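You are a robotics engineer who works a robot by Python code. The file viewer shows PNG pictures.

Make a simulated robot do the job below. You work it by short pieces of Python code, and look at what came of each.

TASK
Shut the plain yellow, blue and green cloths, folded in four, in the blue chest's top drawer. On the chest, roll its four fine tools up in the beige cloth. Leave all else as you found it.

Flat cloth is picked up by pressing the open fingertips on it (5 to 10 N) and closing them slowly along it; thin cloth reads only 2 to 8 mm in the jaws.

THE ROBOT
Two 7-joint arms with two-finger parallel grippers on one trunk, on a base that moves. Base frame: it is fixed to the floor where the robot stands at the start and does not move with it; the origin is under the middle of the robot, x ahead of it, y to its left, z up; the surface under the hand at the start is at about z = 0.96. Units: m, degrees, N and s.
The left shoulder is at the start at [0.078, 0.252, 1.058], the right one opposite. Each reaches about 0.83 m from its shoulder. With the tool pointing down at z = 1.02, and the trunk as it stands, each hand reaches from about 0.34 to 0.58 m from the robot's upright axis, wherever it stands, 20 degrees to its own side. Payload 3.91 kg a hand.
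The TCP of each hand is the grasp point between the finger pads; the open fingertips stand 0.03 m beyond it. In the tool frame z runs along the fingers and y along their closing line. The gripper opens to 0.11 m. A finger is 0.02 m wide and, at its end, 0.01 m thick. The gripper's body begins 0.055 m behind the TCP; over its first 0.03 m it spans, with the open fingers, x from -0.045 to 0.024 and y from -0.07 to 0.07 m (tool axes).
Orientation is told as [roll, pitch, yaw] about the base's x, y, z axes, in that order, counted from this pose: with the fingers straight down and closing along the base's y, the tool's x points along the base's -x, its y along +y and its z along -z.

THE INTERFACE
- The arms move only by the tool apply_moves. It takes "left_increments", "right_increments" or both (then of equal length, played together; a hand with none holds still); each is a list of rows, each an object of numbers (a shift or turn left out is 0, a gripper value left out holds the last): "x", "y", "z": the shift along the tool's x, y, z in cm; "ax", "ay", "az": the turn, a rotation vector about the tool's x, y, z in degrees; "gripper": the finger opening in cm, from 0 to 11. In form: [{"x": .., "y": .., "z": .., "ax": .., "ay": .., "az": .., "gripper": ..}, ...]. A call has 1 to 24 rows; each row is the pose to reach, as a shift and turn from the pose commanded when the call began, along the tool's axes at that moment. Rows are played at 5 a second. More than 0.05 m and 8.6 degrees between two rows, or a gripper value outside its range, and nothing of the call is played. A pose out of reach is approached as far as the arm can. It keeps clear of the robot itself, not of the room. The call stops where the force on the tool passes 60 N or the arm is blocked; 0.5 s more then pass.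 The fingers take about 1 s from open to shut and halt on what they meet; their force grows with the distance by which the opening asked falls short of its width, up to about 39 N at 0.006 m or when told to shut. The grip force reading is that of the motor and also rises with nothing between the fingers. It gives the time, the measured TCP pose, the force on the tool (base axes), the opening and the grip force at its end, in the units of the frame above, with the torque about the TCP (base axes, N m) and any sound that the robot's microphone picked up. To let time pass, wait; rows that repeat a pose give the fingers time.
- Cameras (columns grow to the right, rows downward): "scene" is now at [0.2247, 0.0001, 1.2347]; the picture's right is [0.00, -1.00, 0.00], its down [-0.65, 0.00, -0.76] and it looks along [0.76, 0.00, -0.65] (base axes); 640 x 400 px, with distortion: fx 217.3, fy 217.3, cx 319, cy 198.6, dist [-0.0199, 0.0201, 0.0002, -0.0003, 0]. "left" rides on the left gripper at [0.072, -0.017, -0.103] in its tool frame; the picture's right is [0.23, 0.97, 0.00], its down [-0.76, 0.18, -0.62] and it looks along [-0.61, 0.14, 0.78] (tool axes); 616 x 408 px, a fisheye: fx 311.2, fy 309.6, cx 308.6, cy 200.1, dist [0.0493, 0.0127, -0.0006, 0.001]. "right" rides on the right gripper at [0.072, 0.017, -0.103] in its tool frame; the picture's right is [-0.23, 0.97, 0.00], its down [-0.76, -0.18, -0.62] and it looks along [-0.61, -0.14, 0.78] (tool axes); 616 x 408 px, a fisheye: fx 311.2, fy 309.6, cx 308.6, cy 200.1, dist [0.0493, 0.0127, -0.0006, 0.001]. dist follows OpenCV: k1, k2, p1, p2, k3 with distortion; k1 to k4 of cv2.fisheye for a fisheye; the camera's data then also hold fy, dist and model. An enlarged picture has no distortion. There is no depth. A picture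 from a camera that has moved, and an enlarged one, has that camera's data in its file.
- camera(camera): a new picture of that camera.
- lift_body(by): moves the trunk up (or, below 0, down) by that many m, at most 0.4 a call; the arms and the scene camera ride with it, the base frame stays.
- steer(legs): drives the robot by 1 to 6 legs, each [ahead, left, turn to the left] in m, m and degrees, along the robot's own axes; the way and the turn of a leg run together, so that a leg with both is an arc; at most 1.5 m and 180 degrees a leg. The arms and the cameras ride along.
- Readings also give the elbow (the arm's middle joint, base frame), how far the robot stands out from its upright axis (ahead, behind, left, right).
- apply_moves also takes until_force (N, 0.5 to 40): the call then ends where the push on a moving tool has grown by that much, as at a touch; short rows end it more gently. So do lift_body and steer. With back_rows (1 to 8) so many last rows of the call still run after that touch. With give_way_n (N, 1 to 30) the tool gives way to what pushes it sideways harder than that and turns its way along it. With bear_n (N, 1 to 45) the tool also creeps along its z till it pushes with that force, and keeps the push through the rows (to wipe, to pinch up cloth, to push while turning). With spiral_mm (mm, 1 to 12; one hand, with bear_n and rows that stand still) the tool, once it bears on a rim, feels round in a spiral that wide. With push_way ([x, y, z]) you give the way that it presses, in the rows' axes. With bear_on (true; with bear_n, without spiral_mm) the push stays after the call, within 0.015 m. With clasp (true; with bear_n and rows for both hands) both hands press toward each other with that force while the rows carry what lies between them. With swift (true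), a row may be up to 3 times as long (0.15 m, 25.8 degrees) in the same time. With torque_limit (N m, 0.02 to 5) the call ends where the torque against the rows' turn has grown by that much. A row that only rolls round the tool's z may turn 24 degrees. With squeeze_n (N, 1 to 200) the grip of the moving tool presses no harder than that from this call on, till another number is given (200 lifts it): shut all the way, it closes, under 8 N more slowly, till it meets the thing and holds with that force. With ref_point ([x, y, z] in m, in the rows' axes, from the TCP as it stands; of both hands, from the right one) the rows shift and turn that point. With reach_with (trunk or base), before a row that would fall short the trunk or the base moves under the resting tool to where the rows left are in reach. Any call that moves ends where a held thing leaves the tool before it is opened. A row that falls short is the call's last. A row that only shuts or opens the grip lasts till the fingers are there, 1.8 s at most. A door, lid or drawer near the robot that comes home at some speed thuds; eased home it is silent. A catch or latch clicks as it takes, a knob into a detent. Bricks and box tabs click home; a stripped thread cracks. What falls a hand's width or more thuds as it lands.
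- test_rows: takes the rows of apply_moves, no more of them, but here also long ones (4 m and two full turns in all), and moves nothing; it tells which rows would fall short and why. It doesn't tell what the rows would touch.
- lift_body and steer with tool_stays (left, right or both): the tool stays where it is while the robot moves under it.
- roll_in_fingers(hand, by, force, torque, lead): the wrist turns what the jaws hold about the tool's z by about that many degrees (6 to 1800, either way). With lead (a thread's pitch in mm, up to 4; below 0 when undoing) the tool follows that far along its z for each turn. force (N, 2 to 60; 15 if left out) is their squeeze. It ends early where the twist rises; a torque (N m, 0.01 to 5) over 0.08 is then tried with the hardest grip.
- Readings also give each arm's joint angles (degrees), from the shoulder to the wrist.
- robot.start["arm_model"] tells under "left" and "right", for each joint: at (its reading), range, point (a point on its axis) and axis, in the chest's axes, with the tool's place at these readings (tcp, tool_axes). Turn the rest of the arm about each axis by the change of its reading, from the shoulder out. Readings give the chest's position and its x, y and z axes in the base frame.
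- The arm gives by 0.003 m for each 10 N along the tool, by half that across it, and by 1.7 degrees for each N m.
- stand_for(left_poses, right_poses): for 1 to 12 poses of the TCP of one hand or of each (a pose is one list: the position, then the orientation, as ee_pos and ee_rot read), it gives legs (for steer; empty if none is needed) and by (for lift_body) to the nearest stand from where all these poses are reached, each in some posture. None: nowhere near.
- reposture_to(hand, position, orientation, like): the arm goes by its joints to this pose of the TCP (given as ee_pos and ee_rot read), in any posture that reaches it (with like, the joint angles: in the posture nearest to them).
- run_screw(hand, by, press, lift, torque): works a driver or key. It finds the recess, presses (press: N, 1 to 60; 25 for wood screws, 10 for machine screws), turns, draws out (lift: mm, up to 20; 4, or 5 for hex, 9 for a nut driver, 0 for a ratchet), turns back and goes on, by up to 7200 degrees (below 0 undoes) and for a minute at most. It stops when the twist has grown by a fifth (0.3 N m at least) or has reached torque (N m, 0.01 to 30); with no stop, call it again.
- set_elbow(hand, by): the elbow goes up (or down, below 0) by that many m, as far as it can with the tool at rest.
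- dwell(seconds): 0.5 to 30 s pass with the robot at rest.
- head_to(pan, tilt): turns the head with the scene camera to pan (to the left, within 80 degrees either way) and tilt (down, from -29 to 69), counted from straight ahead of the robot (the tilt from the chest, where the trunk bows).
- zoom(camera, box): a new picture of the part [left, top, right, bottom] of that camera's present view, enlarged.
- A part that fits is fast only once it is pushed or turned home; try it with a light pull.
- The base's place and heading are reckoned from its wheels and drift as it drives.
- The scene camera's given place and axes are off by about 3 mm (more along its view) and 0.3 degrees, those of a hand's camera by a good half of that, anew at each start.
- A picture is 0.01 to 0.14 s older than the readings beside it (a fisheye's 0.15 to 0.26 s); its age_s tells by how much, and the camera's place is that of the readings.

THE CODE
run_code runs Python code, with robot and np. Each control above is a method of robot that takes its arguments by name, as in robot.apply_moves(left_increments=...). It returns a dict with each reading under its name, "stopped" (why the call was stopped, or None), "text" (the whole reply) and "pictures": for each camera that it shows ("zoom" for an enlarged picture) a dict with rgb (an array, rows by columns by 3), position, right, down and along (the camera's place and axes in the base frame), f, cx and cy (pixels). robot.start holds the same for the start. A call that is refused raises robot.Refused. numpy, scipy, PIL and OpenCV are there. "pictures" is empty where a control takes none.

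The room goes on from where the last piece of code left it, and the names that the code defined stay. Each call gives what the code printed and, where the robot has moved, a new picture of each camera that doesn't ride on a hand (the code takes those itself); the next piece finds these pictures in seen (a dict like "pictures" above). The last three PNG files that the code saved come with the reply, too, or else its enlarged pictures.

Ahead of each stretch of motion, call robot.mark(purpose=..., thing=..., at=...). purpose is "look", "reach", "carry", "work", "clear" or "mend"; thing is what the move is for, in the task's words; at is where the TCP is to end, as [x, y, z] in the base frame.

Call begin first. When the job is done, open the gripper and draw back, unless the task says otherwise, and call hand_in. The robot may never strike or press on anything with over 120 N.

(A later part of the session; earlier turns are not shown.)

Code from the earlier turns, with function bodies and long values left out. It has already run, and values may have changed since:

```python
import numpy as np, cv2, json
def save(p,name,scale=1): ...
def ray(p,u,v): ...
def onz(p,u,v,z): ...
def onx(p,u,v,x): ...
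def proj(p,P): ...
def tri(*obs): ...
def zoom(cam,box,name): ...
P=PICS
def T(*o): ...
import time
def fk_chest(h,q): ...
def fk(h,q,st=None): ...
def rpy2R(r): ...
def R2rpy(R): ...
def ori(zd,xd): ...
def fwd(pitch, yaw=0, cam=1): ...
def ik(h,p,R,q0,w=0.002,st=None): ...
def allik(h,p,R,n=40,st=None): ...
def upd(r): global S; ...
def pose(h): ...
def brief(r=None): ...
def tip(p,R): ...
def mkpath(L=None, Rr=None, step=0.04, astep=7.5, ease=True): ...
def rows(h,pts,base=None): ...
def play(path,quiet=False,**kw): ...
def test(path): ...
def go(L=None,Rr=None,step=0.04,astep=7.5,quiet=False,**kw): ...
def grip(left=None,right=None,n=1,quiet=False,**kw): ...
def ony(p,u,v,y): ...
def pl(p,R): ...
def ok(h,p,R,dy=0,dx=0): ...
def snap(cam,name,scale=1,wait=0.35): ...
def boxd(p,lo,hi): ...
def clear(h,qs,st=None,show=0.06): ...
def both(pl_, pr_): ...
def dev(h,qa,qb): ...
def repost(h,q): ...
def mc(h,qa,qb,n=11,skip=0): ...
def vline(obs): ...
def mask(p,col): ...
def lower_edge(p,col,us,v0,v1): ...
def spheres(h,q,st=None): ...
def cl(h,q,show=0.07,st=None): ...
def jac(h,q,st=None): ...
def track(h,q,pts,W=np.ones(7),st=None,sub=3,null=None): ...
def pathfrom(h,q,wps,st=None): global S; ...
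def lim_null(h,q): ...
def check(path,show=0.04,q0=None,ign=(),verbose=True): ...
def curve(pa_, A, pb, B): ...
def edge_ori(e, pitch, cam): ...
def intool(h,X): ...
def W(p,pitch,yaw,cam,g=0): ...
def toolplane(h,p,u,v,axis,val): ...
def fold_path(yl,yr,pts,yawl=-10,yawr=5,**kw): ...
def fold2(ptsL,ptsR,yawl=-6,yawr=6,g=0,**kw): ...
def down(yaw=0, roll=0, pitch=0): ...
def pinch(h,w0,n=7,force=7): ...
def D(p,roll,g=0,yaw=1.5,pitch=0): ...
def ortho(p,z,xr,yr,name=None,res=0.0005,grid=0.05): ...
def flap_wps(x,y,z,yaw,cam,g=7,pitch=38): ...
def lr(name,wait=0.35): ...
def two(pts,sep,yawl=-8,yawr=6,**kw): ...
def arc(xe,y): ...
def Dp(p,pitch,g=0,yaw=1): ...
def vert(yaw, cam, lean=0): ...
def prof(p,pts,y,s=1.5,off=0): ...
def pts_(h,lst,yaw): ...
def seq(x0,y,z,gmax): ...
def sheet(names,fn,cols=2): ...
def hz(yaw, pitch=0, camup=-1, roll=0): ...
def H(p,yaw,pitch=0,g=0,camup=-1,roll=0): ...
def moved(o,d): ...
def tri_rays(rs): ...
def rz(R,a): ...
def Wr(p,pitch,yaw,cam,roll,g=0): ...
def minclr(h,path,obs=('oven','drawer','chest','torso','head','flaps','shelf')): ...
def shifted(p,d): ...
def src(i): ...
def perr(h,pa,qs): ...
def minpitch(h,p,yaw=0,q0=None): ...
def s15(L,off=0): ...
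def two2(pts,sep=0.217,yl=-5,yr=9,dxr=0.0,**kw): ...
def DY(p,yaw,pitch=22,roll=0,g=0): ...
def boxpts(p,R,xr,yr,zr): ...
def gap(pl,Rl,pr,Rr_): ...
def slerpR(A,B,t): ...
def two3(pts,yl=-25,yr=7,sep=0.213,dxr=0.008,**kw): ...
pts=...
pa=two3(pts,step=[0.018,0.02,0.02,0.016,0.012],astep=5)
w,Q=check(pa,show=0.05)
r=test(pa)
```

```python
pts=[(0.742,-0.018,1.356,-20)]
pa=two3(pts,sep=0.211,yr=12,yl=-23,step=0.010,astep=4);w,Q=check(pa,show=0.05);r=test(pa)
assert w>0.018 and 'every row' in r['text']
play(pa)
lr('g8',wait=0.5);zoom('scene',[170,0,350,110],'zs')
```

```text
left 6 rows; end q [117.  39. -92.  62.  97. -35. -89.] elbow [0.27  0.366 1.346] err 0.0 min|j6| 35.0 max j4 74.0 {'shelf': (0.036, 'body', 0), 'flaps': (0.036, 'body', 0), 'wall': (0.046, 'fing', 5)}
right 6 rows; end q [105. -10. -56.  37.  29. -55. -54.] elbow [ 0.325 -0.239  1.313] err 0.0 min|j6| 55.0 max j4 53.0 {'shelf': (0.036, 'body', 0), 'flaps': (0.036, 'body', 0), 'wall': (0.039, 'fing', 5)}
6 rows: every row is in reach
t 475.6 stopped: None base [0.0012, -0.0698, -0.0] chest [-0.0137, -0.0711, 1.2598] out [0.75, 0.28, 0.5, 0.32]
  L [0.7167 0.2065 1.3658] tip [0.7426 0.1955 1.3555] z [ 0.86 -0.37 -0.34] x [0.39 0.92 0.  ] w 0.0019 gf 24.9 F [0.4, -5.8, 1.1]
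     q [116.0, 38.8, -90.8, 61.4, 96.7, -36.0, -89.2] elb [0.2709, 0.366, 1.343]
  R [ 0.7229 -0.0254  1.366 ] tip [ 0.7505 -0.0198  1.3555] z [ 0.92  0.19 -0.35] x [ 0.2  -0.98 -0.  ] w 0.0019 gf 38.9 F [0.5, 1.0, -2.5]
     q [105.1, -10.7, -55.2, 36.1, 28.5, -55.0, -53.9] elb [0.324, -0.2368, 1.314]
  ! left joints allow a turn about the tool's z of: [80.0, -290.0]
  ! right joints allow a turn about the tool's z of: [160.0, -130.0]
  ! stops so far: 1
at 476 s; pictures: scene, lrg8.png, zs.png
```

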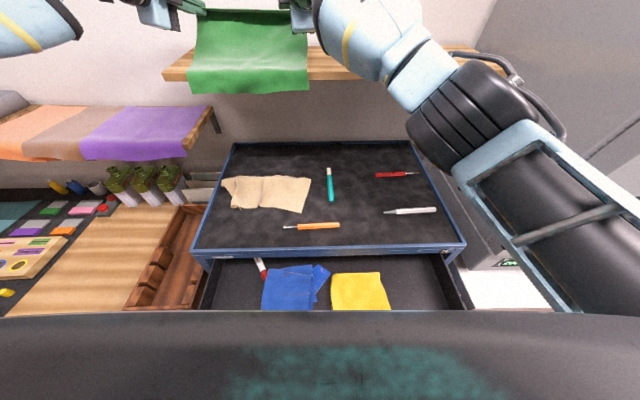

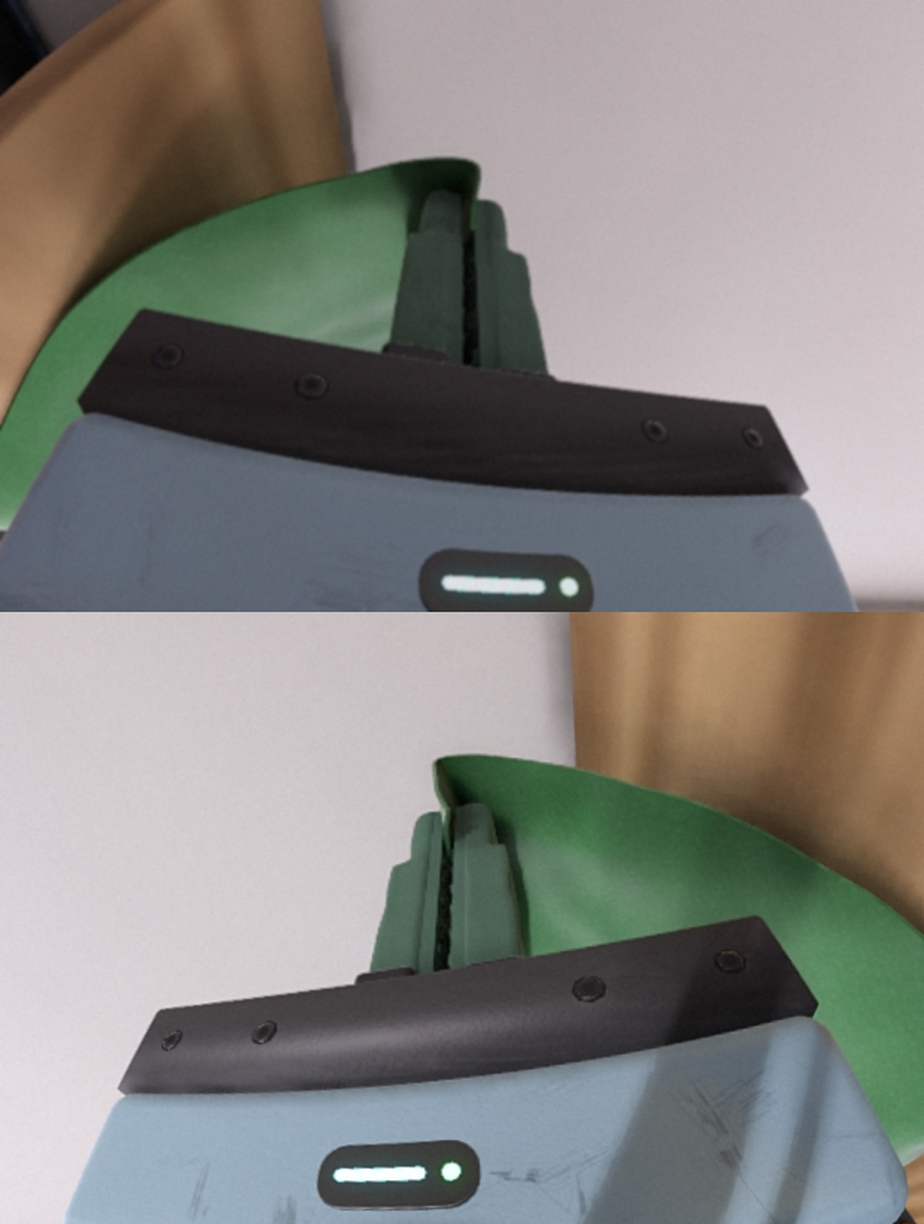

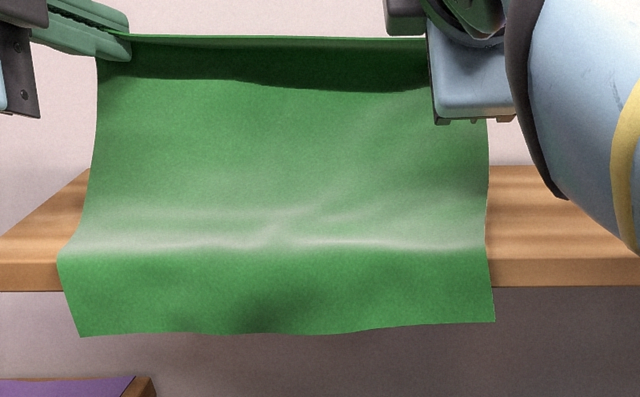

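```python
pa=mkpath([W([0.750,0.194,1.342],-22,-23,1),W([0.735,0.194,1.325],-27,-23,1),W([0.69,0.194,1.307],-33,-23,1),W([0.635,0.194,1.301],-32,-23,1)],
          [W([0.752,-0.018,1.342],-22,12,-1),W([0.737,-0.018,1.325],-27,11,-1),W([0.693,-0.018,1.308],-33,8,-1),W([0.640,-0.018,1.302],-32,6,-1)],step=[0.009,0.011,0.014,0.014],astep=4)
w,Q=check(pa,show=0.05);r=test(pa)
assert w>0.018 and 'every row' in r['text']
play(pa)
lr('g9',wait=0.5);zoom('scene',[170,10,330,110],'zs')
```

```text
left 12 rows; end q [123.  53. -98.  91.  87. -46. -69.] elbow [0.21  0.429 1.347] err 0.0 min|j6| 37.0 max j4 91.0 {'shelf': (0.015, 'body', 5), 'flaps': (0.015, 'body', 5), 'wall': (0.038, 'fing', 1)}
right 12 rows; end q [ 97.  -3. -58.  71.  28. -87. -38.] elbow [ 0.337 -0.282  1.27 ] err 0.0 min|j6| 55.0 max j4 71.0 {'shelf': (0.016, 'body', 5), 'flaps': (0.016, 'body', 5), 'wall': (0.037, 'fing', 1)}
12 rows: every row is in reach
Traceback (most recent call last):
  File "code289", line 4, in <module>
    assert w>0.018 and 'every row' in r['text']
           ^^^^^^^^^^^^^^^^^^^^^^^^^^^^^^^^^^^^
AssertionError
at 476 s; pictures: scene
```

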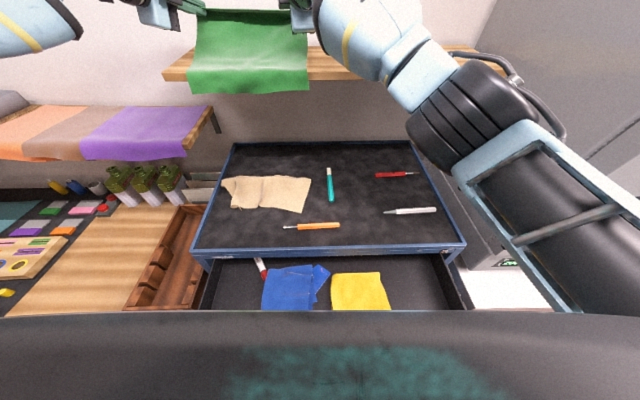

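```python
pa=mkpath([W([0.750,0.194,1.344],-22,-23,1),W([0.735,0.194,1.330],-27,-23,1),W([0.69,0.194,1.313],-34,-23,1),W([0.635,0.194,1.302],-32,-23,1)],
          [W([0.752,-0.018,1.344],-22,12,-1),W([0.737,-0.018,1.330],-27,11,-1),W([0.693,-0.018,1.314],-34,8,-1),W([0.640,-0.018,1.303],-32,6,-1)],step=[0.009,0.011,0.014,0.014],astep=4)
w,Q=check(pa,show=0.05);r=test(pa)
assert w>0.018 and 'every row' in r['text']
play(pa)
lr('g9',wait=0.5);zoom('scene',[170,10,330,110],'zs')
```

```text
left 12 rows; end q [123.  53. -98.  91.  87. -46. -69.] elbow [0.211 0.429 1.347] err 0.0 min|j6| 37.0 max j4 91.0 {'shelf': (0.022, 'body', 5), 'flaps': (0.022, 'body', 5), 'wall': (0.038, 'fing', 1)}
right 12 rows; end q [ 98.  -3. -58.  71.  28. -87. -38.] elbow [ 0.337 -0.282  1.271] err 0.0 min|j6| 55.0 max j4 71.0 {'shelf': (0.023, 'body', 4), 'flaps': (0.023, 'body', 4), 'wall': (0.037, 'fing', 1)}
12 rows: every row is in reach
t 479.4 stopped: None base [0.0012, -0.0698, -0.0] chest [-0.0142, -0.0708, 1.2602] out [0.64, 0.28, 0.57, 0.32]
  L [0.6118 0.2035 1.3176] tip [0.6353 0.1939 1.3017] z [ 0.78 -0.32 -0.53] x [0.38 0.92 0.01] w 0.0019 gf 25.1 F [0.6, -3.0, 0.9]
     q [123.2, 52.8, -98.9, 90.9, 86.5, -46.1, -68.1] elb [0.2101, 0.4281, 1.35]
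  R [ 0.6154 -0.0224  1.3184] tip [ 0.6407 -0.0197  1.3025] z [ 0.84  0.09 -0.53] x [ 0.11 -0.99  0.01] w 0.0019 gf 39.0 F [1.1, -1.2, -2.2]
     q [97.7, -2.2, -58.8, 71.3, 28.8, -86.6, -38.3] elb [0.337, -0.2849, 1.2728]
  ! left joints allow a turn about the tool's z of: [100.0, -240.0]
  ! right joints allow a turn about the tool's z of: [130.0, -150.0]
  ! stops so far: 1
at 479 s; pictures: scene, lrg9.png, zs.png
```

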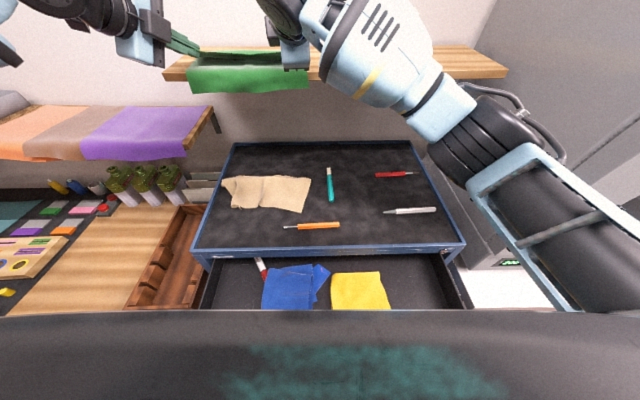

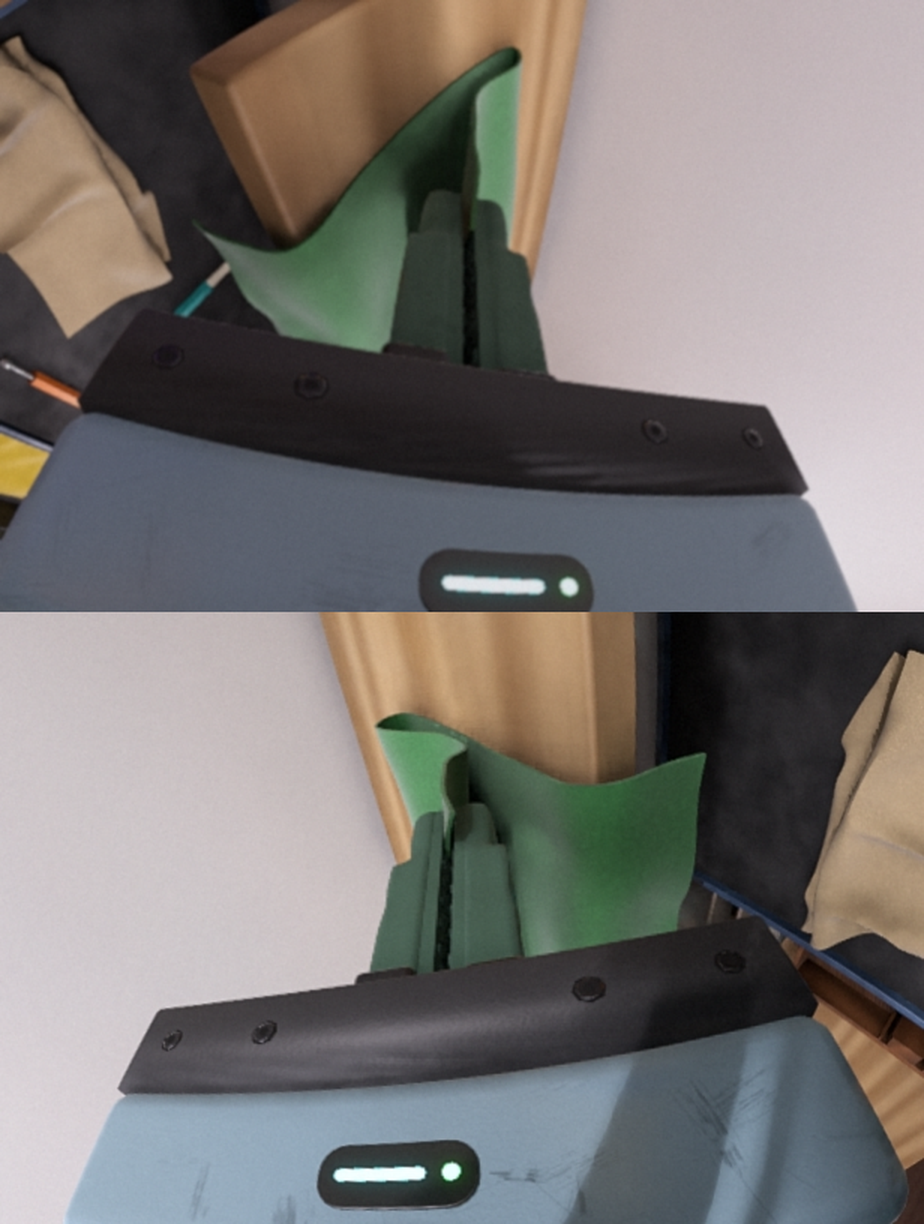

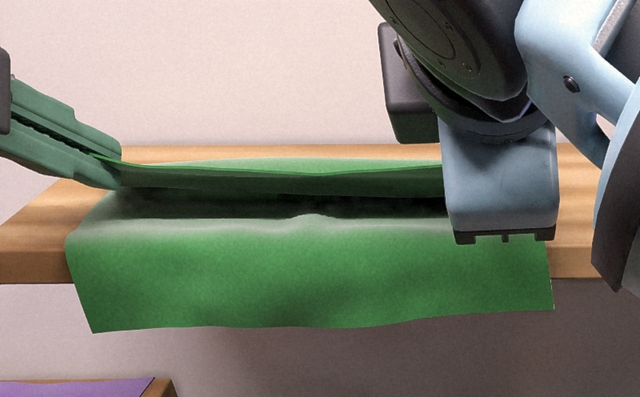

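```python
cL=T(('lg9',194,222,1.5),('zs',92,333,1));cR=T(('rg9',706,753-612,1.5),('zs',554,309,1));print(cL,cR)
print('L side',[ony(P['lg9'],u/1.5,v/1.5,cL[0][1]).round(3) for u,v in [(194,222),(230,240),(275,250),(310,237),(360,170),(430,100),(517,50)]])
print('R side',[ony(P['rg9'],u/1.5,(v-612)/1.5,cR[0][1]+0.002).round(3) for u,v in [(706,753),(650,772),(595,784),(540,772),(470,738),(405,713),(377,727)]])
zoom('left',[260,85,380,205],'zl');zoom('right',[240,80,360,200],'zr')
```

```text
(array([0.5792, 0.2085, 1.2392]), [0.002, 0.002]) (array([ 0.5886, -0.0482,  1.2501]), [0.0002, 0.0002])
L side [array([0.578, 0.208, 1.237]), array([0.581, 0.208, 1.254]), array([0.586, 0.208, 1.27 ]), array([0.595, 0.208, 1.275]), array([0.625, 0.208, 1.268]), array([0.669, 0.208, 1.263]), array([0.725, 0.208, 1.268])]
R side [array([ 0.591, -0.046,  1.247]), array([ 0.594, -0.046,  1.268]), array([ 0.6  , -0.046,  1.283]), array([ 0.615, -0.046,  1.288]), array([ 0.651, -0.046,  1.287]), array([ 0.696, -0.046,  1.288]), array([ 0.693, -0.046,  1.302])]
at 479 s; pictures: zl.png, zr.png
```

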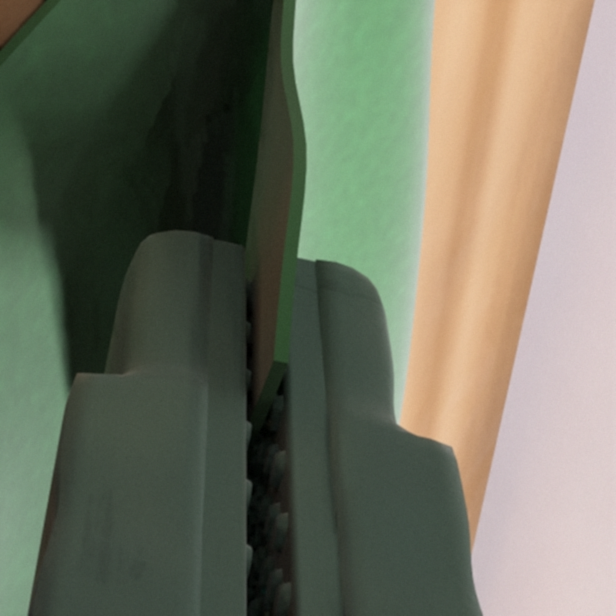

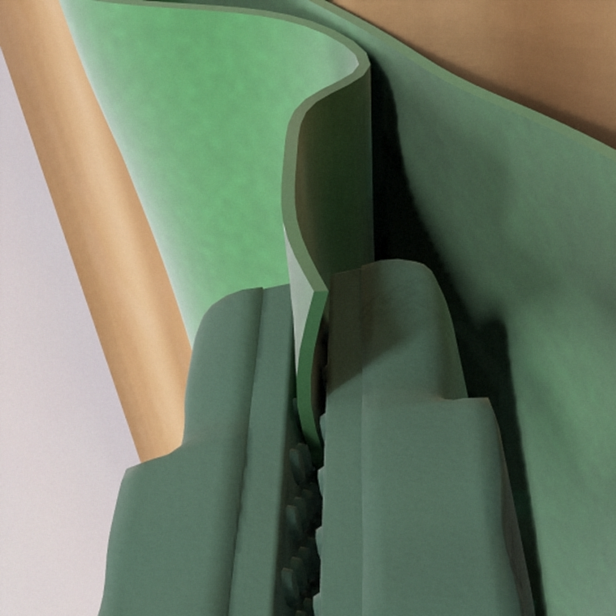

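```python
pa=mkpath([W([0.598,0.191,1.299],-22,-23,1),W([0.569,0.190,1.290],-5,-23,1)],
          [W([0.615,-0.020,1.300],-22,6,-1),W([0.593,-0.020,1.296],-8,5,-1)],step=0.009,astep=4)
w,Q=check(pa,show=0.05);r=test(pa)
assert w>0.018 and 'every row' in r['text']
play(pa)
lr('g9',wait=0.5);zoom('scene',[170,10,330,110],'zs')
```

```text
left 10 rows; end q [106.  71. -90. 119.  28. -28. -22.] elbow [0.143 0.485 1.278] err 0.0 min|j6| 28.0 max j4 119.0 {}
right 10 rows; end q [ 90.   5. -69.  96.   4. -87. -21.] elbow [ 0.338 -0.327  1.221] err 0.0 min|j6| 87.0 max j4 96.0 {}
10 rows: every row is in reach
t 481.9 stopped: None base [0.0012, -0.0698, -0.0] chest [-0.0131, -0.071, 1.2595] out [0.59, 0.28, 0.62, 0.32]
  L [0.5413 0.2023 1.2929] tip [0.5688 0.1905 1.2903] z [ 0.92 -0.39 -0.09] x [ 0.39  0.92 -0.01] w 0.0019 gf 25.1 F [1.1, -3.6, 1.3]
     q [107.2, 70.9, -91.0, 119.1, 28.2, -27.2, -21.5] elb [0.1419, 0.4861, 1.2779]
  R [ 0.5629 -0.022   1.2998] tip [ 0.5925 -0.0194  1.2956] z [ 0.99  0.09 -0.14] x [ 0.09 -1.    0.  ] w 0.0019 gf 38.9 F [0.9, -1.4, -2.6]
     q [89.8, 5.3, -68.9, 96.6, 3.7, -87.0, -21.8] elb [0.339, -0.3259, 1.22]
  ! left joints allow a turn about the tool's z of: [200.0, -300.0]
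  ! right joints allow a turn about the tool's z of: [120.0, -210.0]
  ! stops so far: 1
at 482 s; pictures: scene, lrg9.png, zs.png
```

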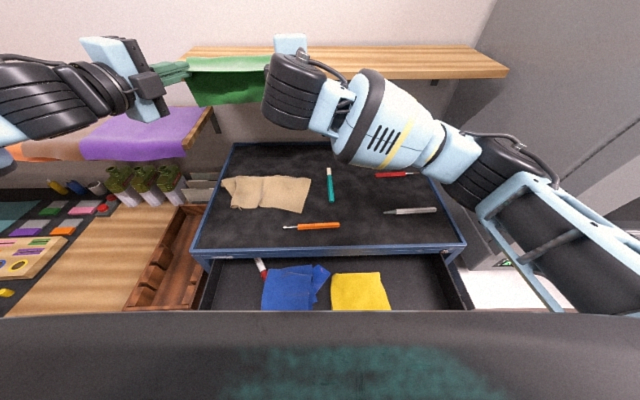

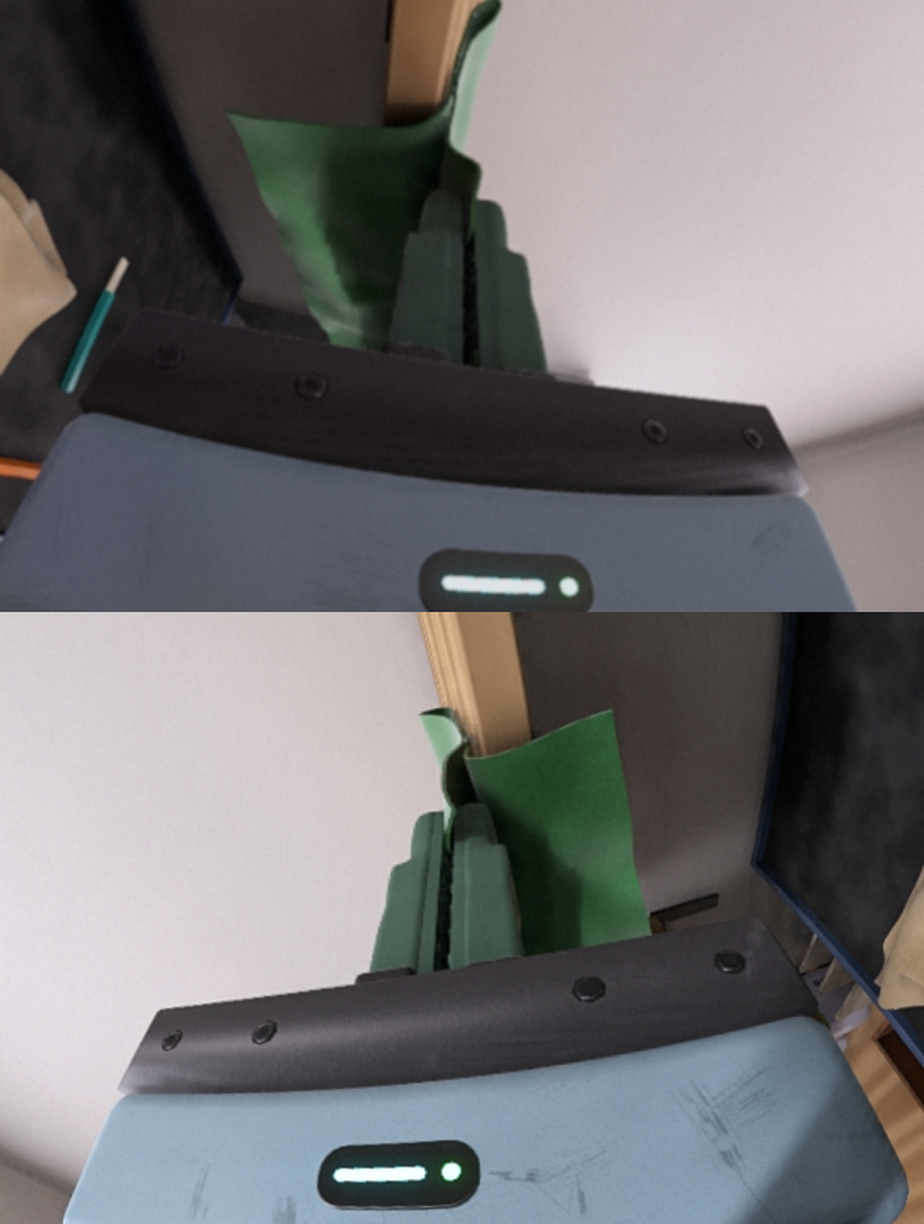

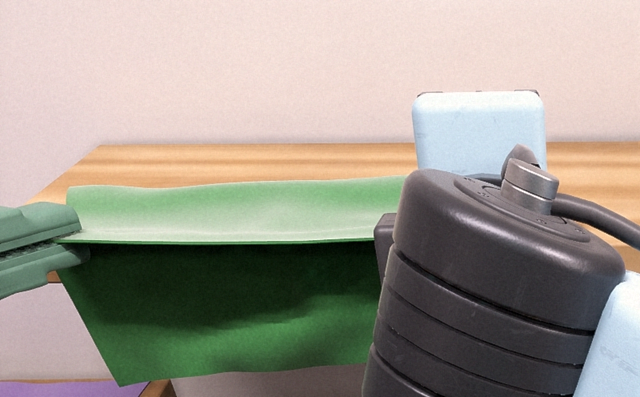

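```python
cL=T(('lg9',227,113,1.5),('zs',119,387,1));print(cL)
print('crease L',T(('lg9',497,3,1.5),('zs',68,187,1)))
print('L side',[ony(P['lg9'],u/1.5,v/1.5,0.210).round(3) for u,v in [(227,113),(300,123),(390,127),(440,110),(460,50),(490,2)]])
print('R side',[ony(P['rg9'],u/1.5,(v-612)/1.5,-0.048).round(3) for u,v in [(612,711),(560,728),(510,750),(475,757),(462,735),(447,710),(419,714)]])
zoom('left',[240,0,400,160],'zl');zoom('right',[260,40,420,200],'zr')
```

```text
(array([0.5813, 0.2055, 1.2064]), [0.0028, 0.0028])
crease L (array([0.6552, 0.2268, 1.2858]), [0.0042, 0.0042])
L side [array([0.576, 0.21 , 1.207]), array([0.577, 0.21 , 1.233]), array([0.584, 0.21 , 1.26 ]), array([0.598, 0.21 , 1.273]), array([0.638, 0.21 , 1.273]), array([0.688, 0.21 , 1.278])]
R side [array([ 0.598, -0.048,  1.24 ]), array([ 0.593, -0.048,  1.259]), array([ 0.586, -0.048,  1.276]), array([ 0.587, -0.048,  1.286]), array([ 0.606, -0.048,  1.287]), array([ 0.635, -0.048,  1.288]), array([ 0.639, -0.048,  1.298])]
at 482 s; pictures: zl.png, zr.png
```

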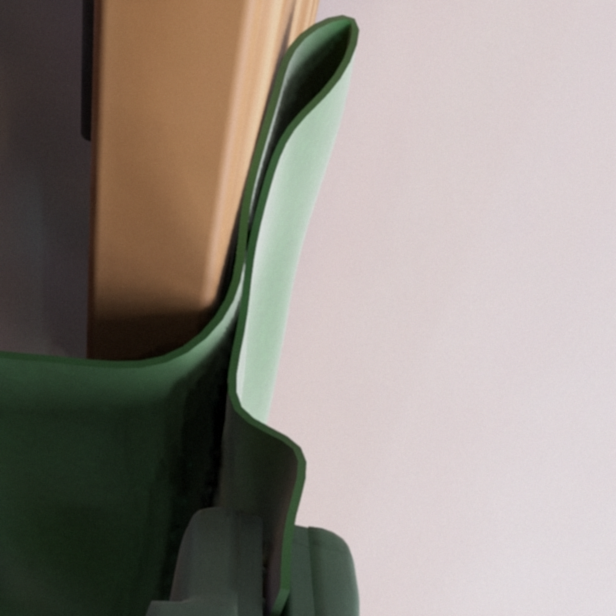

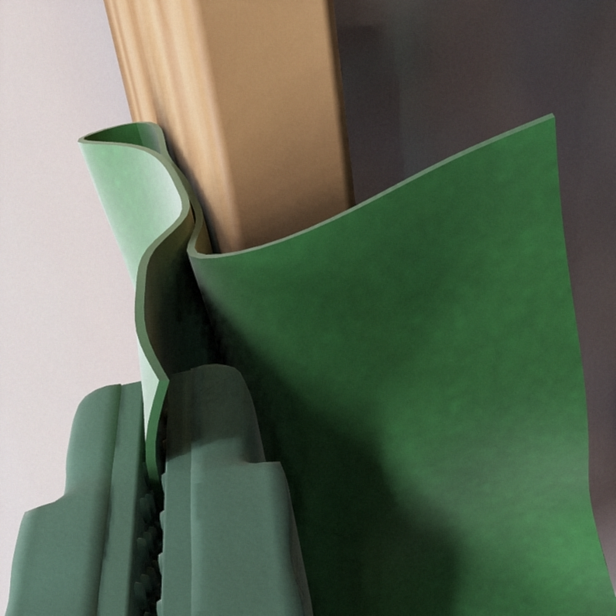

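```python
robot.mark(purpose='mend',thing='the green cloth',at=W([0.75,0.194,1.366],-19,-23,1)[0].tolist())
pa=mkpath([W([0.60,0.192,1.325],-14,-23,1),W([0.675,0.194,1.362],-19,-23,1),W([0.750,0.194,1.366],-19,-23,1)],
          [W([0.615,-0.019,1.327],-15,7,-1),W([0.682,-0.018,1.361],-19,10,-1),W([0.750,-0.018,1.361],-19,12,-1)],step=[0.016,0.018,0.014],astep=4)
w,Q=check(pa,show=0.05);r=test(pa)
assert w>0.018 and 'every row' in r['text']
play(pa)
lr('g8',wait=0.5);zoom('scene',[170,0,350,110],'zs')
```

```text
left 15 rows; end q [118.  37. -94.  58. 101. -34. -92.] elbow [0.274 0.358 1.351] err 0.0 min|j6| 28.0 max j4 118.0 {'shelf': (0.043, 'body', 10), 'flaps': (0.043, 'body', 10), 'wall': (0.038, 'fing', 14)}
right 15 rows; end q [105. -10. -57.  38.  29. -54. -52.] elbow [ 0.326 -0.242  1.315] err 0.0 min|j6| 54.0 max j4 96.0 {'shelf': (0.039, 'body', 10), 'flaps': (0.039, 'body', 10), 'wall': (0.039, 'fing', 14)}
15 rows: every row is in reach
t 485.5 stopped: None base [0.0012, -0.0698, -0.0] chest [-0.0136, -0.0712, 1.2601] out [0.76, 0.28, 0.49, 0.32]
  L [0.7238 0.2053 1.3752] tip [0.7499 0.1942 1.3654] z [ 0.87 -0.37 -0.33] x [0.39 0.92 0.  ] w 0.0019 gf 24.9 F [0.5, -3.3, 1.0]
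     q [117.5, 37.1, -93.2, 58.3, 100.6, -34.6, -91.8] elb [0.2739, 0.3579, 1.351]
  R [ 0.7222 -0.024   1.3711] tip [ 0.75   -0.0183  1.3615] z [ 0.93  0.19 -0.32] x [ 0.2  -0.98 -0.  ] w 0.0019 gf 39.2 F [0.8, -1.5, -2.5]
     q [105.0, -10.0, -56.5, 37.7, 28.0, -54.1, -52.1] elb [0.3249, -0.2408, 1.313]
  ! left joints allow a turn about the tool's z of: [80.0, -290.0]
  ! right joints allow a turn about the tool's z of: [160.0, -130.0]
  ! stops so far: 1
at 486 s; pictures: scene, lrg8.png, zs.png
```

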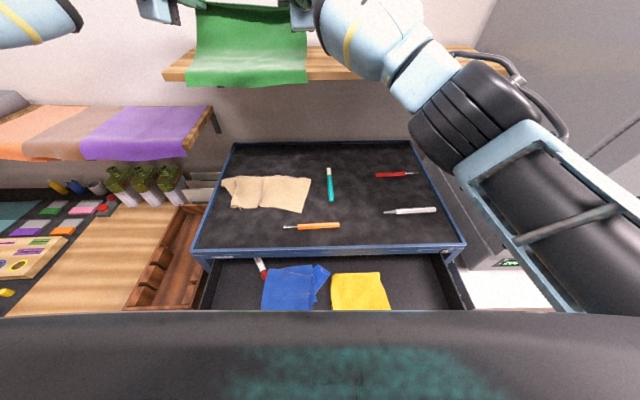

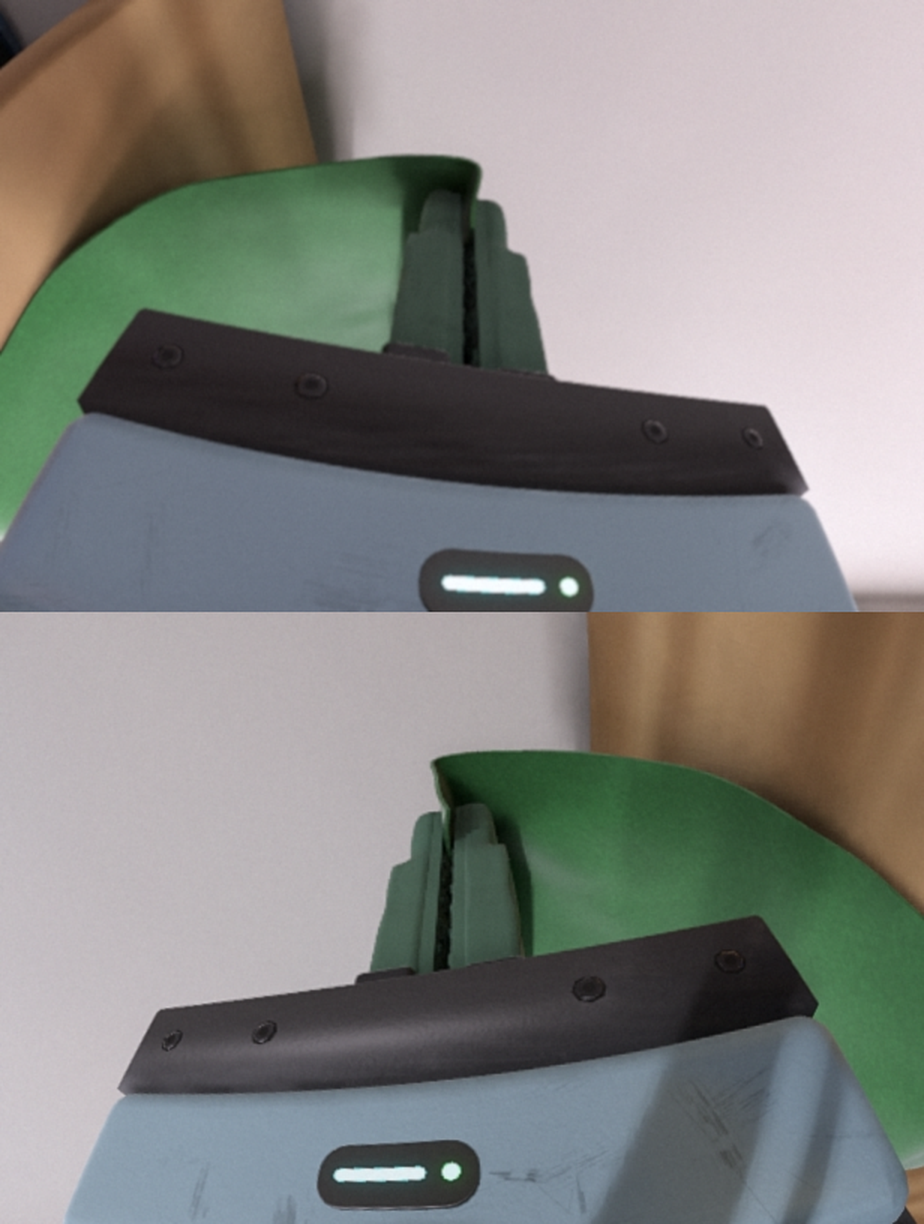

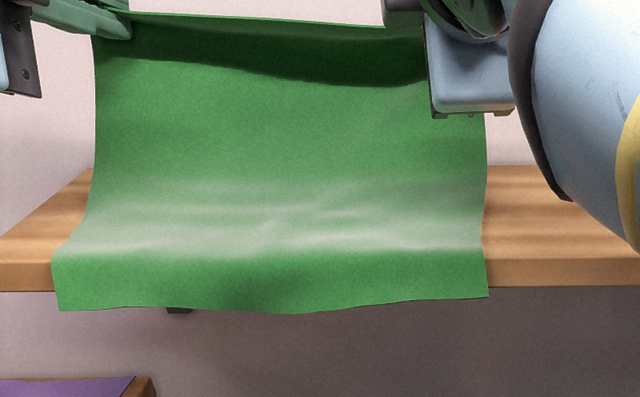

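```python
robot.mark(purpose='work',thing='the green cloth',at=W([0.60,0.191,1.297],-20,-23,1)[0].tolist())
pa=mkpath([W([0.742,0.193,1.338],-25,-23,1),W([0.69,0.192,1.315],-34,-23,1),W([0.615,0.191,1.302],-27,-23,1)],
          [W([0.743,-0.018,1.338],-25,11,-1),W([0.695,-0.019,1.316],-34,8,-1),W([0.630,-0.021,1.303],-27,6,-1)],step=[0.012,0.015,0.014],astep=4)
w,Q=check(pa,show=0.05);r=test(pa)
assert w>0.018 and 'every row' in r['text']
play(pa)
lr('g9',wait=0.5);zoom('scene',[170,10,330,110],'zs')
```

```text
left 13 rows; end q [ 126.   58. -103.   99.   81.  -40.  -61.] elbow [0.188 0.446 1.348] err 0.0 min|j6| 36.0 max j4 99.0 {'shelf': (0.024, 'body', 4), 'flaps': (0.024, 'body', 4), 'wall': (0.039, 'fing', 0)}
right 13 rows; end q [ 96.   0. -60.  79.  25. -87. -34.] elbow [ 0.339 -0.298  1.261] err 0.0 min|j6| 55.0 max j4 79.0 {'shelf': (0.025, 'body', 4), 'flaps': (0.025, 'body', 4), 'wall': (0.039, 'fing', 0)}
13 rows: every row is in reach
t 488.9 stopped: None base [0.0012, -0.0698, -0.0] chest [-0.0133, -0.0712, 1.26] out [0.63, 0.28, 0.59, 0.32]
  L [0.5905 0.2014 1.3163] tip [0.6151 0.191  1.3027] z [ 0.82 -0.35 -0.45] x [0.39 0.92 0.  ] w 0.0019 gf 25.3 F [0.9, -3.3, 1.0]
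     q [126.9, 57.3, -103.6, 99.3, 80.8, -39.6, -60.9] elb [0.188, 0.445, 1.35]
  R [ 0.6038 -0.0248  1.3168] tip [ 0.6303 -0.0219  1.3031] z [ 0.88  0.1  -0.46] x [ 0.11 -0.99  0.01] w 0.0019 gf 39.3 F [0.8, -0.9, -2.2]
     q [96.5, 0.6, -60.9, 78.7, 25.5, -86.7, -34.4] elb [0.34, -0.3001, 1.2631]
  ! left joints allow a turn about the tool's z of: [110.0, -230.0]
  ! right joints allow a turn about the tool's z of: [130.0, -160.0]
  ! stops so far: 1
at 489 s; pictures: scene, lrg9.png, zs.png
```

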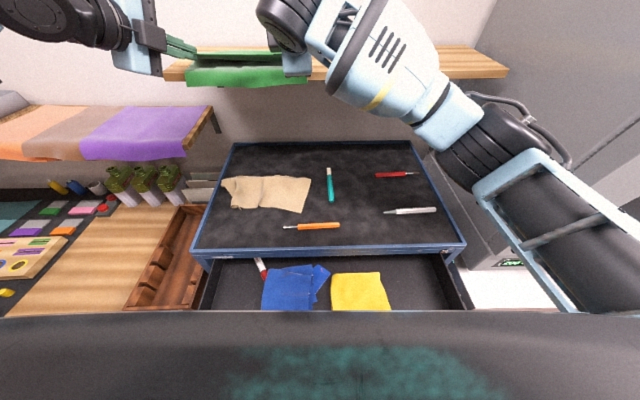

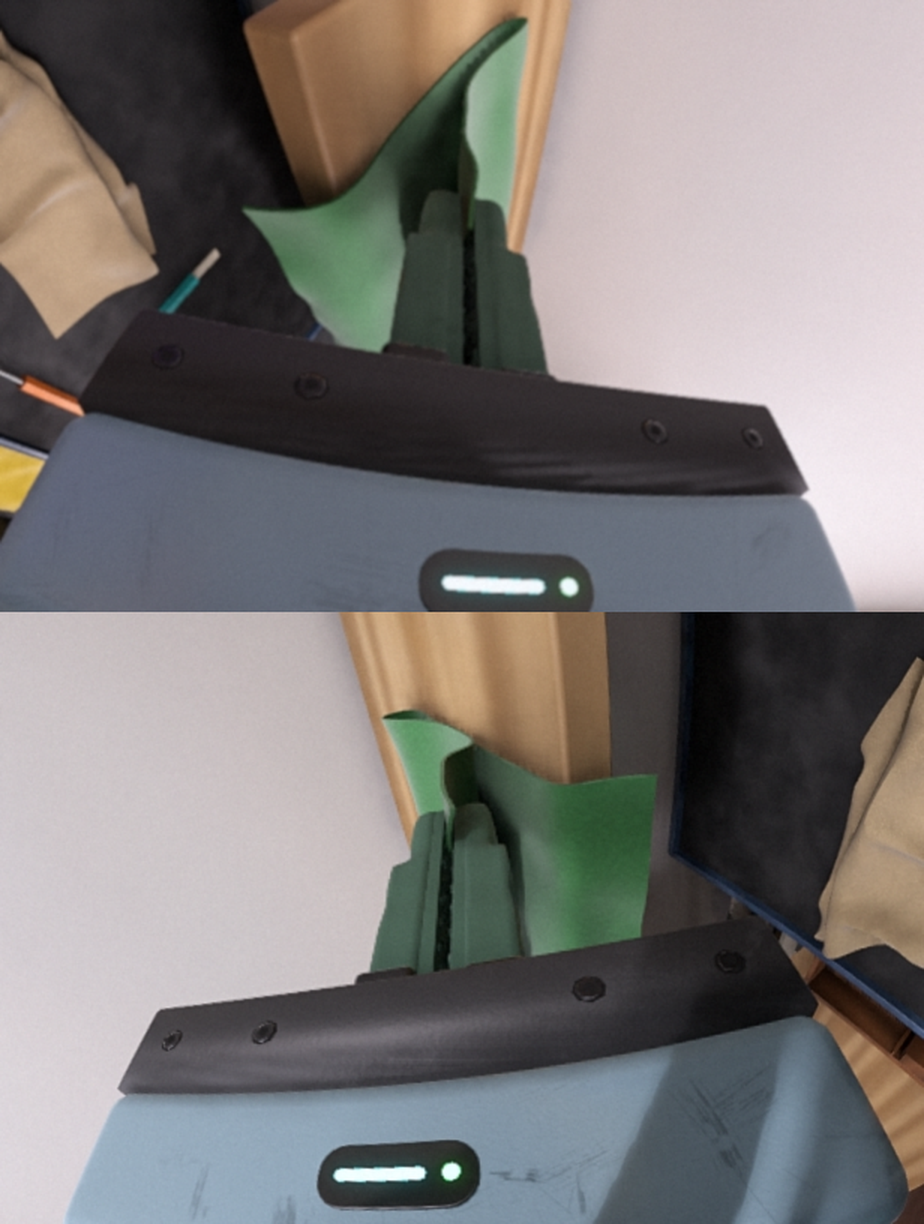

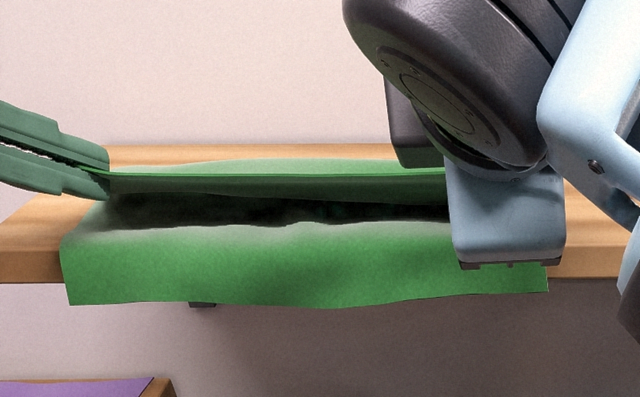

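```python
p0_=mkpath([W([0.607,0.191,1.297],-22,-23,1)],[W([0.623,-0.021,1.299],-22,6,-1)],step=0.006,astep=4);check(p0_)
play(p0_,quiet=True)
robot.mark(purpose='clear',thing='the green cloth',at=W([0.57,0.205,1.305],-20,-23,1)[0].tolist())
grip(left=1.5,right=1.5,quiet=True)
pl_=mkpath(L=[W([0.570,0.206,1.307],-20,-23,1,1.8),(tip([0.565,0.185,1.35],rz(fwd(-45,-15,1),-30)),rz(fwd(-45,-15,1),-30),3),DY([0.60,0.10,1.385],0,18,0,4.5)],step=[0.014,0.03,0.03],astep=7)
pr_=mkpath(Rr=[W([0.585,-0.024,1.308],-20,6,-1,1.8),W([0.545,0.02,1.275],0,7,-1,3),W([0.537,0.085,1.245],18,7,-1,5)],step=[0.012,0.02,0.02],astep=6)
pa=both(pl_,pr_);w,Q=check(pa,show=0.05);r=test(pa);print(min(gap(a[0],a[1],b[0],b[1]) for a,b in zip(pa['left'],pa['right'])))
assert w>0.018 and 'every row' in r['text']
robot.mark(purpose='reach',thing="the green cloth's middle",at=pr_['right'][-1][0].tolist())
play(pa)
snap('left','l1',2,wait=0.5);zoom('right',[200,20,420,240],'zr2');zoom('scene',[170,20,330,110],'zs')
```

```text
left 4 rows; end q [ 125.   61. -104.  104.   71.  -35.  -53.] elbow [0.177 0.457 1.337] err 0.0 min|j6| 35.0 max j4 104.0 {}
right 4 rows; end q [ 94.   2. -63.  84.  20. -86. -30.] elbow [ 0.34  -0.31   1.249] err 0.0 min|j6| 86.0 max j4 84.0 {}
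left 22 rows; end q [ 134.    9. -103.   34.  109.  -99.   25.] elbow [0.279 0.201 1.45 ] err 0.0 min|j6| 35.0 max j4 112.0 {}
right 22 rows; end q [ 84.  -8. -90.  87. -32. -87.   0.] elbow [ 0.323 -0.249  1.181] err 0.0 min|j6| 87.0 max j4 102.0 {}
22 rows: every row is in reach
0.0825
t 495.8 stopped: None base [0.0012, -0.0698, -0.0] chest [-0.0141, -0.071, 1.2604] out [0.61, 0.28, 0.35, 0.31]
  L [0.59   0.1005 1.4133] tip [0.5993 0.1004 1.3848] z [ 0.31 -0.   -0.95] x [-0.95 -0.01 -0.31] w 0.045 gf 0.1 F [0.0, -0.6, 0.5]
     q [134.0, 8.7, -102.6, 34.2, 108.3, -99.4, 25.4] elb [0.2791, 0.202, 1.4491]
  R [0.509  0.0825 1.236 ] tip [0.5373 0.0859 1.2452] z [0.94 0.11 0.31] x [ 0.12 -0.99 -0.  ] w 0.0499 gf 0.1 F [-0.2, -0.5, -3.2]
     q [84.2, -7.8, -90.2, 86.3, -31.5, -87.1, 0.3] elb [0.322, -0.2478, 1.1807]
  ! left joints allow a turn about the tool's z of: [190.0, -150.0]
  ! right joints allow a turn about the tool's z of: [150.0, -130.0]
  ! stops so far: 1
at 496 s; pictures: scene, l1.png, zr2.png, zs.png
```

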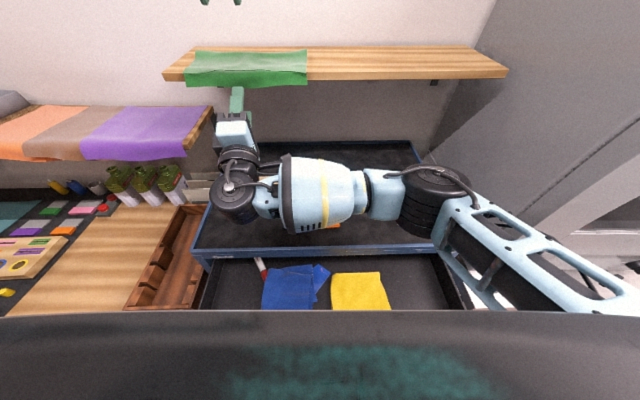

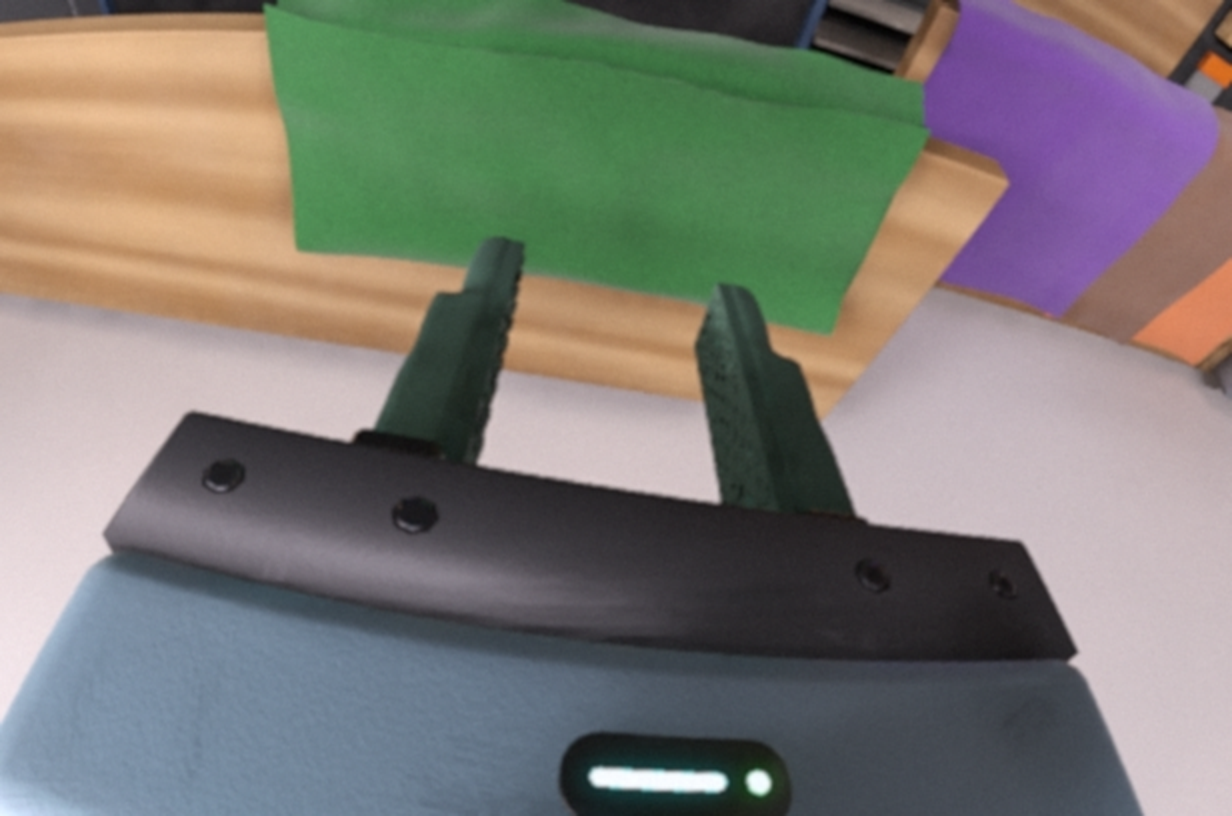

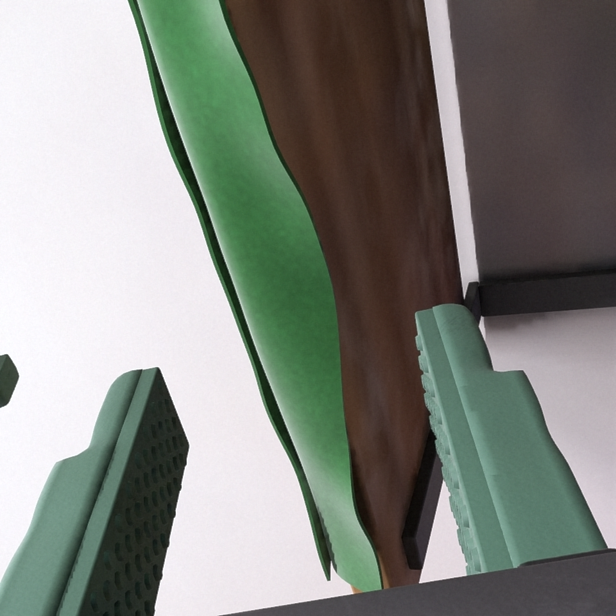

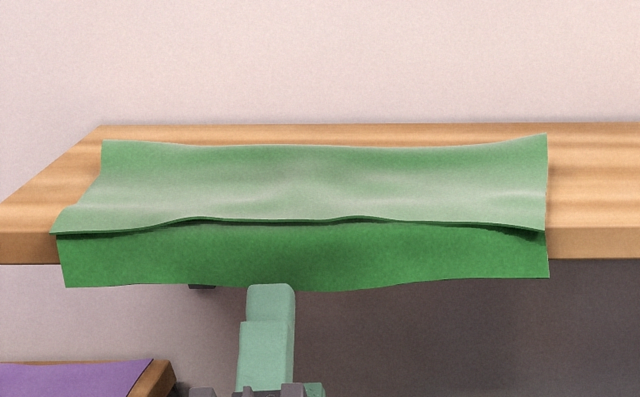

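```python
for nm,a,b in [('top L',(929,131),(51,231)),('top R',(264,6),(546,231)),('crease L',(832,333),(102,141)),('crease R',(298,250),(547,135)),('bottom L',(922,85),(66,287))]:
    print(nm,T(('l1',a[0],a[1],2),('zs',b[0],b[1],1)))
eS=lower_edge(P['zs'],'green',list(range(70,244,6))+list(range(300,545,6)),240,300)
eR=[(222,0),(250,80),(280,160),(310,215),(332,280),(340,350),(350,450),(355,510)]
print(curve(P['zr2'],eR,P['zs'],eS).round(4))
eT=[(60,232),(120,229),(170,222),(200,218),(250,221),(300,222),(350,218),(400,222),(460,225),(520,229)]
print(curve(P['zr2'],[(130,0),(162,125),(200,235),(235,330),(275,425),(300,490)],P['zs'],eT).round(4))
print([onz(P['l1'],u/2,v/2,1.283).round(3) for u,v in [(600,282),(600,68)]])
```

```text
top L (array([0.5753, 0.2065, 1.2833]), [0.0001, 0.0001])
top R (array([ 0.5875, -0.0435,  1.2791]), [0.0008, 0.0008])
crease L (array([0.6807, 0.2158, 1.2967]), [0.0003, 0.0003])
crease R (array([ 0.702 , -0.0395,  1.2936]), [0.0017, 0.0017])
bottom L (array([0.5678, 0.2069, 1.2592]), [0.0, 0.0])
[[0.5799 0.028  1.2575 0.    ]
 [0.5781 0.0417 1.2559 0.0001]
 [0.578  0.0581 1.2544 0.0002]
 [0.5808 0.072  1.2522 0.    ]
 [0.5833 0.0902 1.2522 0.0001]
 [0.5805 0.1085 1.254  0.0002]
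 [0.5761 0.1399 1.2575 0.0001]
 [0.5722 0.1614 1.2599 0.0001]]
[[0.5908 0.026  1.2825 0.0001]
 [0.5887 0.0502 1.2848 0.0003]
 [0.5865 0.0761 1.2846 0.0002]
 [0.5858 0.1036 1.2846 0.    ]
 [0.5878 0.1399 1.2848 0.    ]
 [0.5844 0.1655 1.2827 0.0001]]
[array([0.696, 0.106, 1.283]), array([0.59 , 0.084, 1.283])]
at 496 s; pictures: none, as the robot has not moved
```

```python
R_=fwd(40,7,-1);t=np.array([0.586,0.092,1.255])
pa=mkpath(Rr=[W(t-0.036*R_[:,2],40,7,-1,2.6),W(t,40,7,-1,2.4),W([0.583,0.092,1.263],40,7,-1,1.7),W([0.585,0.092,1.269],40,7,-1,1.0)],step=[0.012,0.01,0.004,0.004],astep=6);w,Q=check(pa);r=test(pa)
assert 'every row' in r['text']
play(pa,quiet=True)
grip(right=0)
time.sleep(0.3)
z_=zoom('right',[220,60,400,240],'zr2');snap('left','l1',2,wait=0);zoom('scene',[170,20,330,110],'zs')
```

```text
right 13 rows; end q [ 85. -14. -98.  60. -52. -80.  22.] elbow [ 0.313 -0.213  1.186] err 0.0 min|j6| 80.0 max j4 84.0 {}
13 rows: every row is in reach
t 499.6 stopped: None base [0.0012, -0.0698, -0.0] chest [-0.0135, -0.0712, 1.2601] out [0.61, 0.28, 0.34, 0.32]
  L [0.5903 0.0996 1.4132] tip [0.5996 0.0995 1.3847] z [ 0.31 -0.   -0.95] x [-0.95 -0.   -0.31] w 0.045 gf 0.1 F [0.2, -0.8, 0.2]
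     q [134.2, 8.7, -102.6, 34.3, 108.3, -99.4, 25.4] elb [0.2791, 0.202, 1.4491]
  R [0.5619 0.0887 1.2499] tip [0.5846 0.0916 1.2693] z [0.76 0.1  0.65] x [ 0.12 -0.99  0.  ] w 0.0019 gf 26.1 F [-0.2, -0.6, -4.4]
     q [85.6, -13.9, -98.0, 60.0, -52.0, -80.6, 22.0] elb [0.3139, -0.2139, 1.1857]
  ! right joints allow a turn about the tool's z of: [150.0, -120.0]
  ! stops so far: 1
at 500 s; pictures: scene, zr2.png, l1.png, zs.png
```

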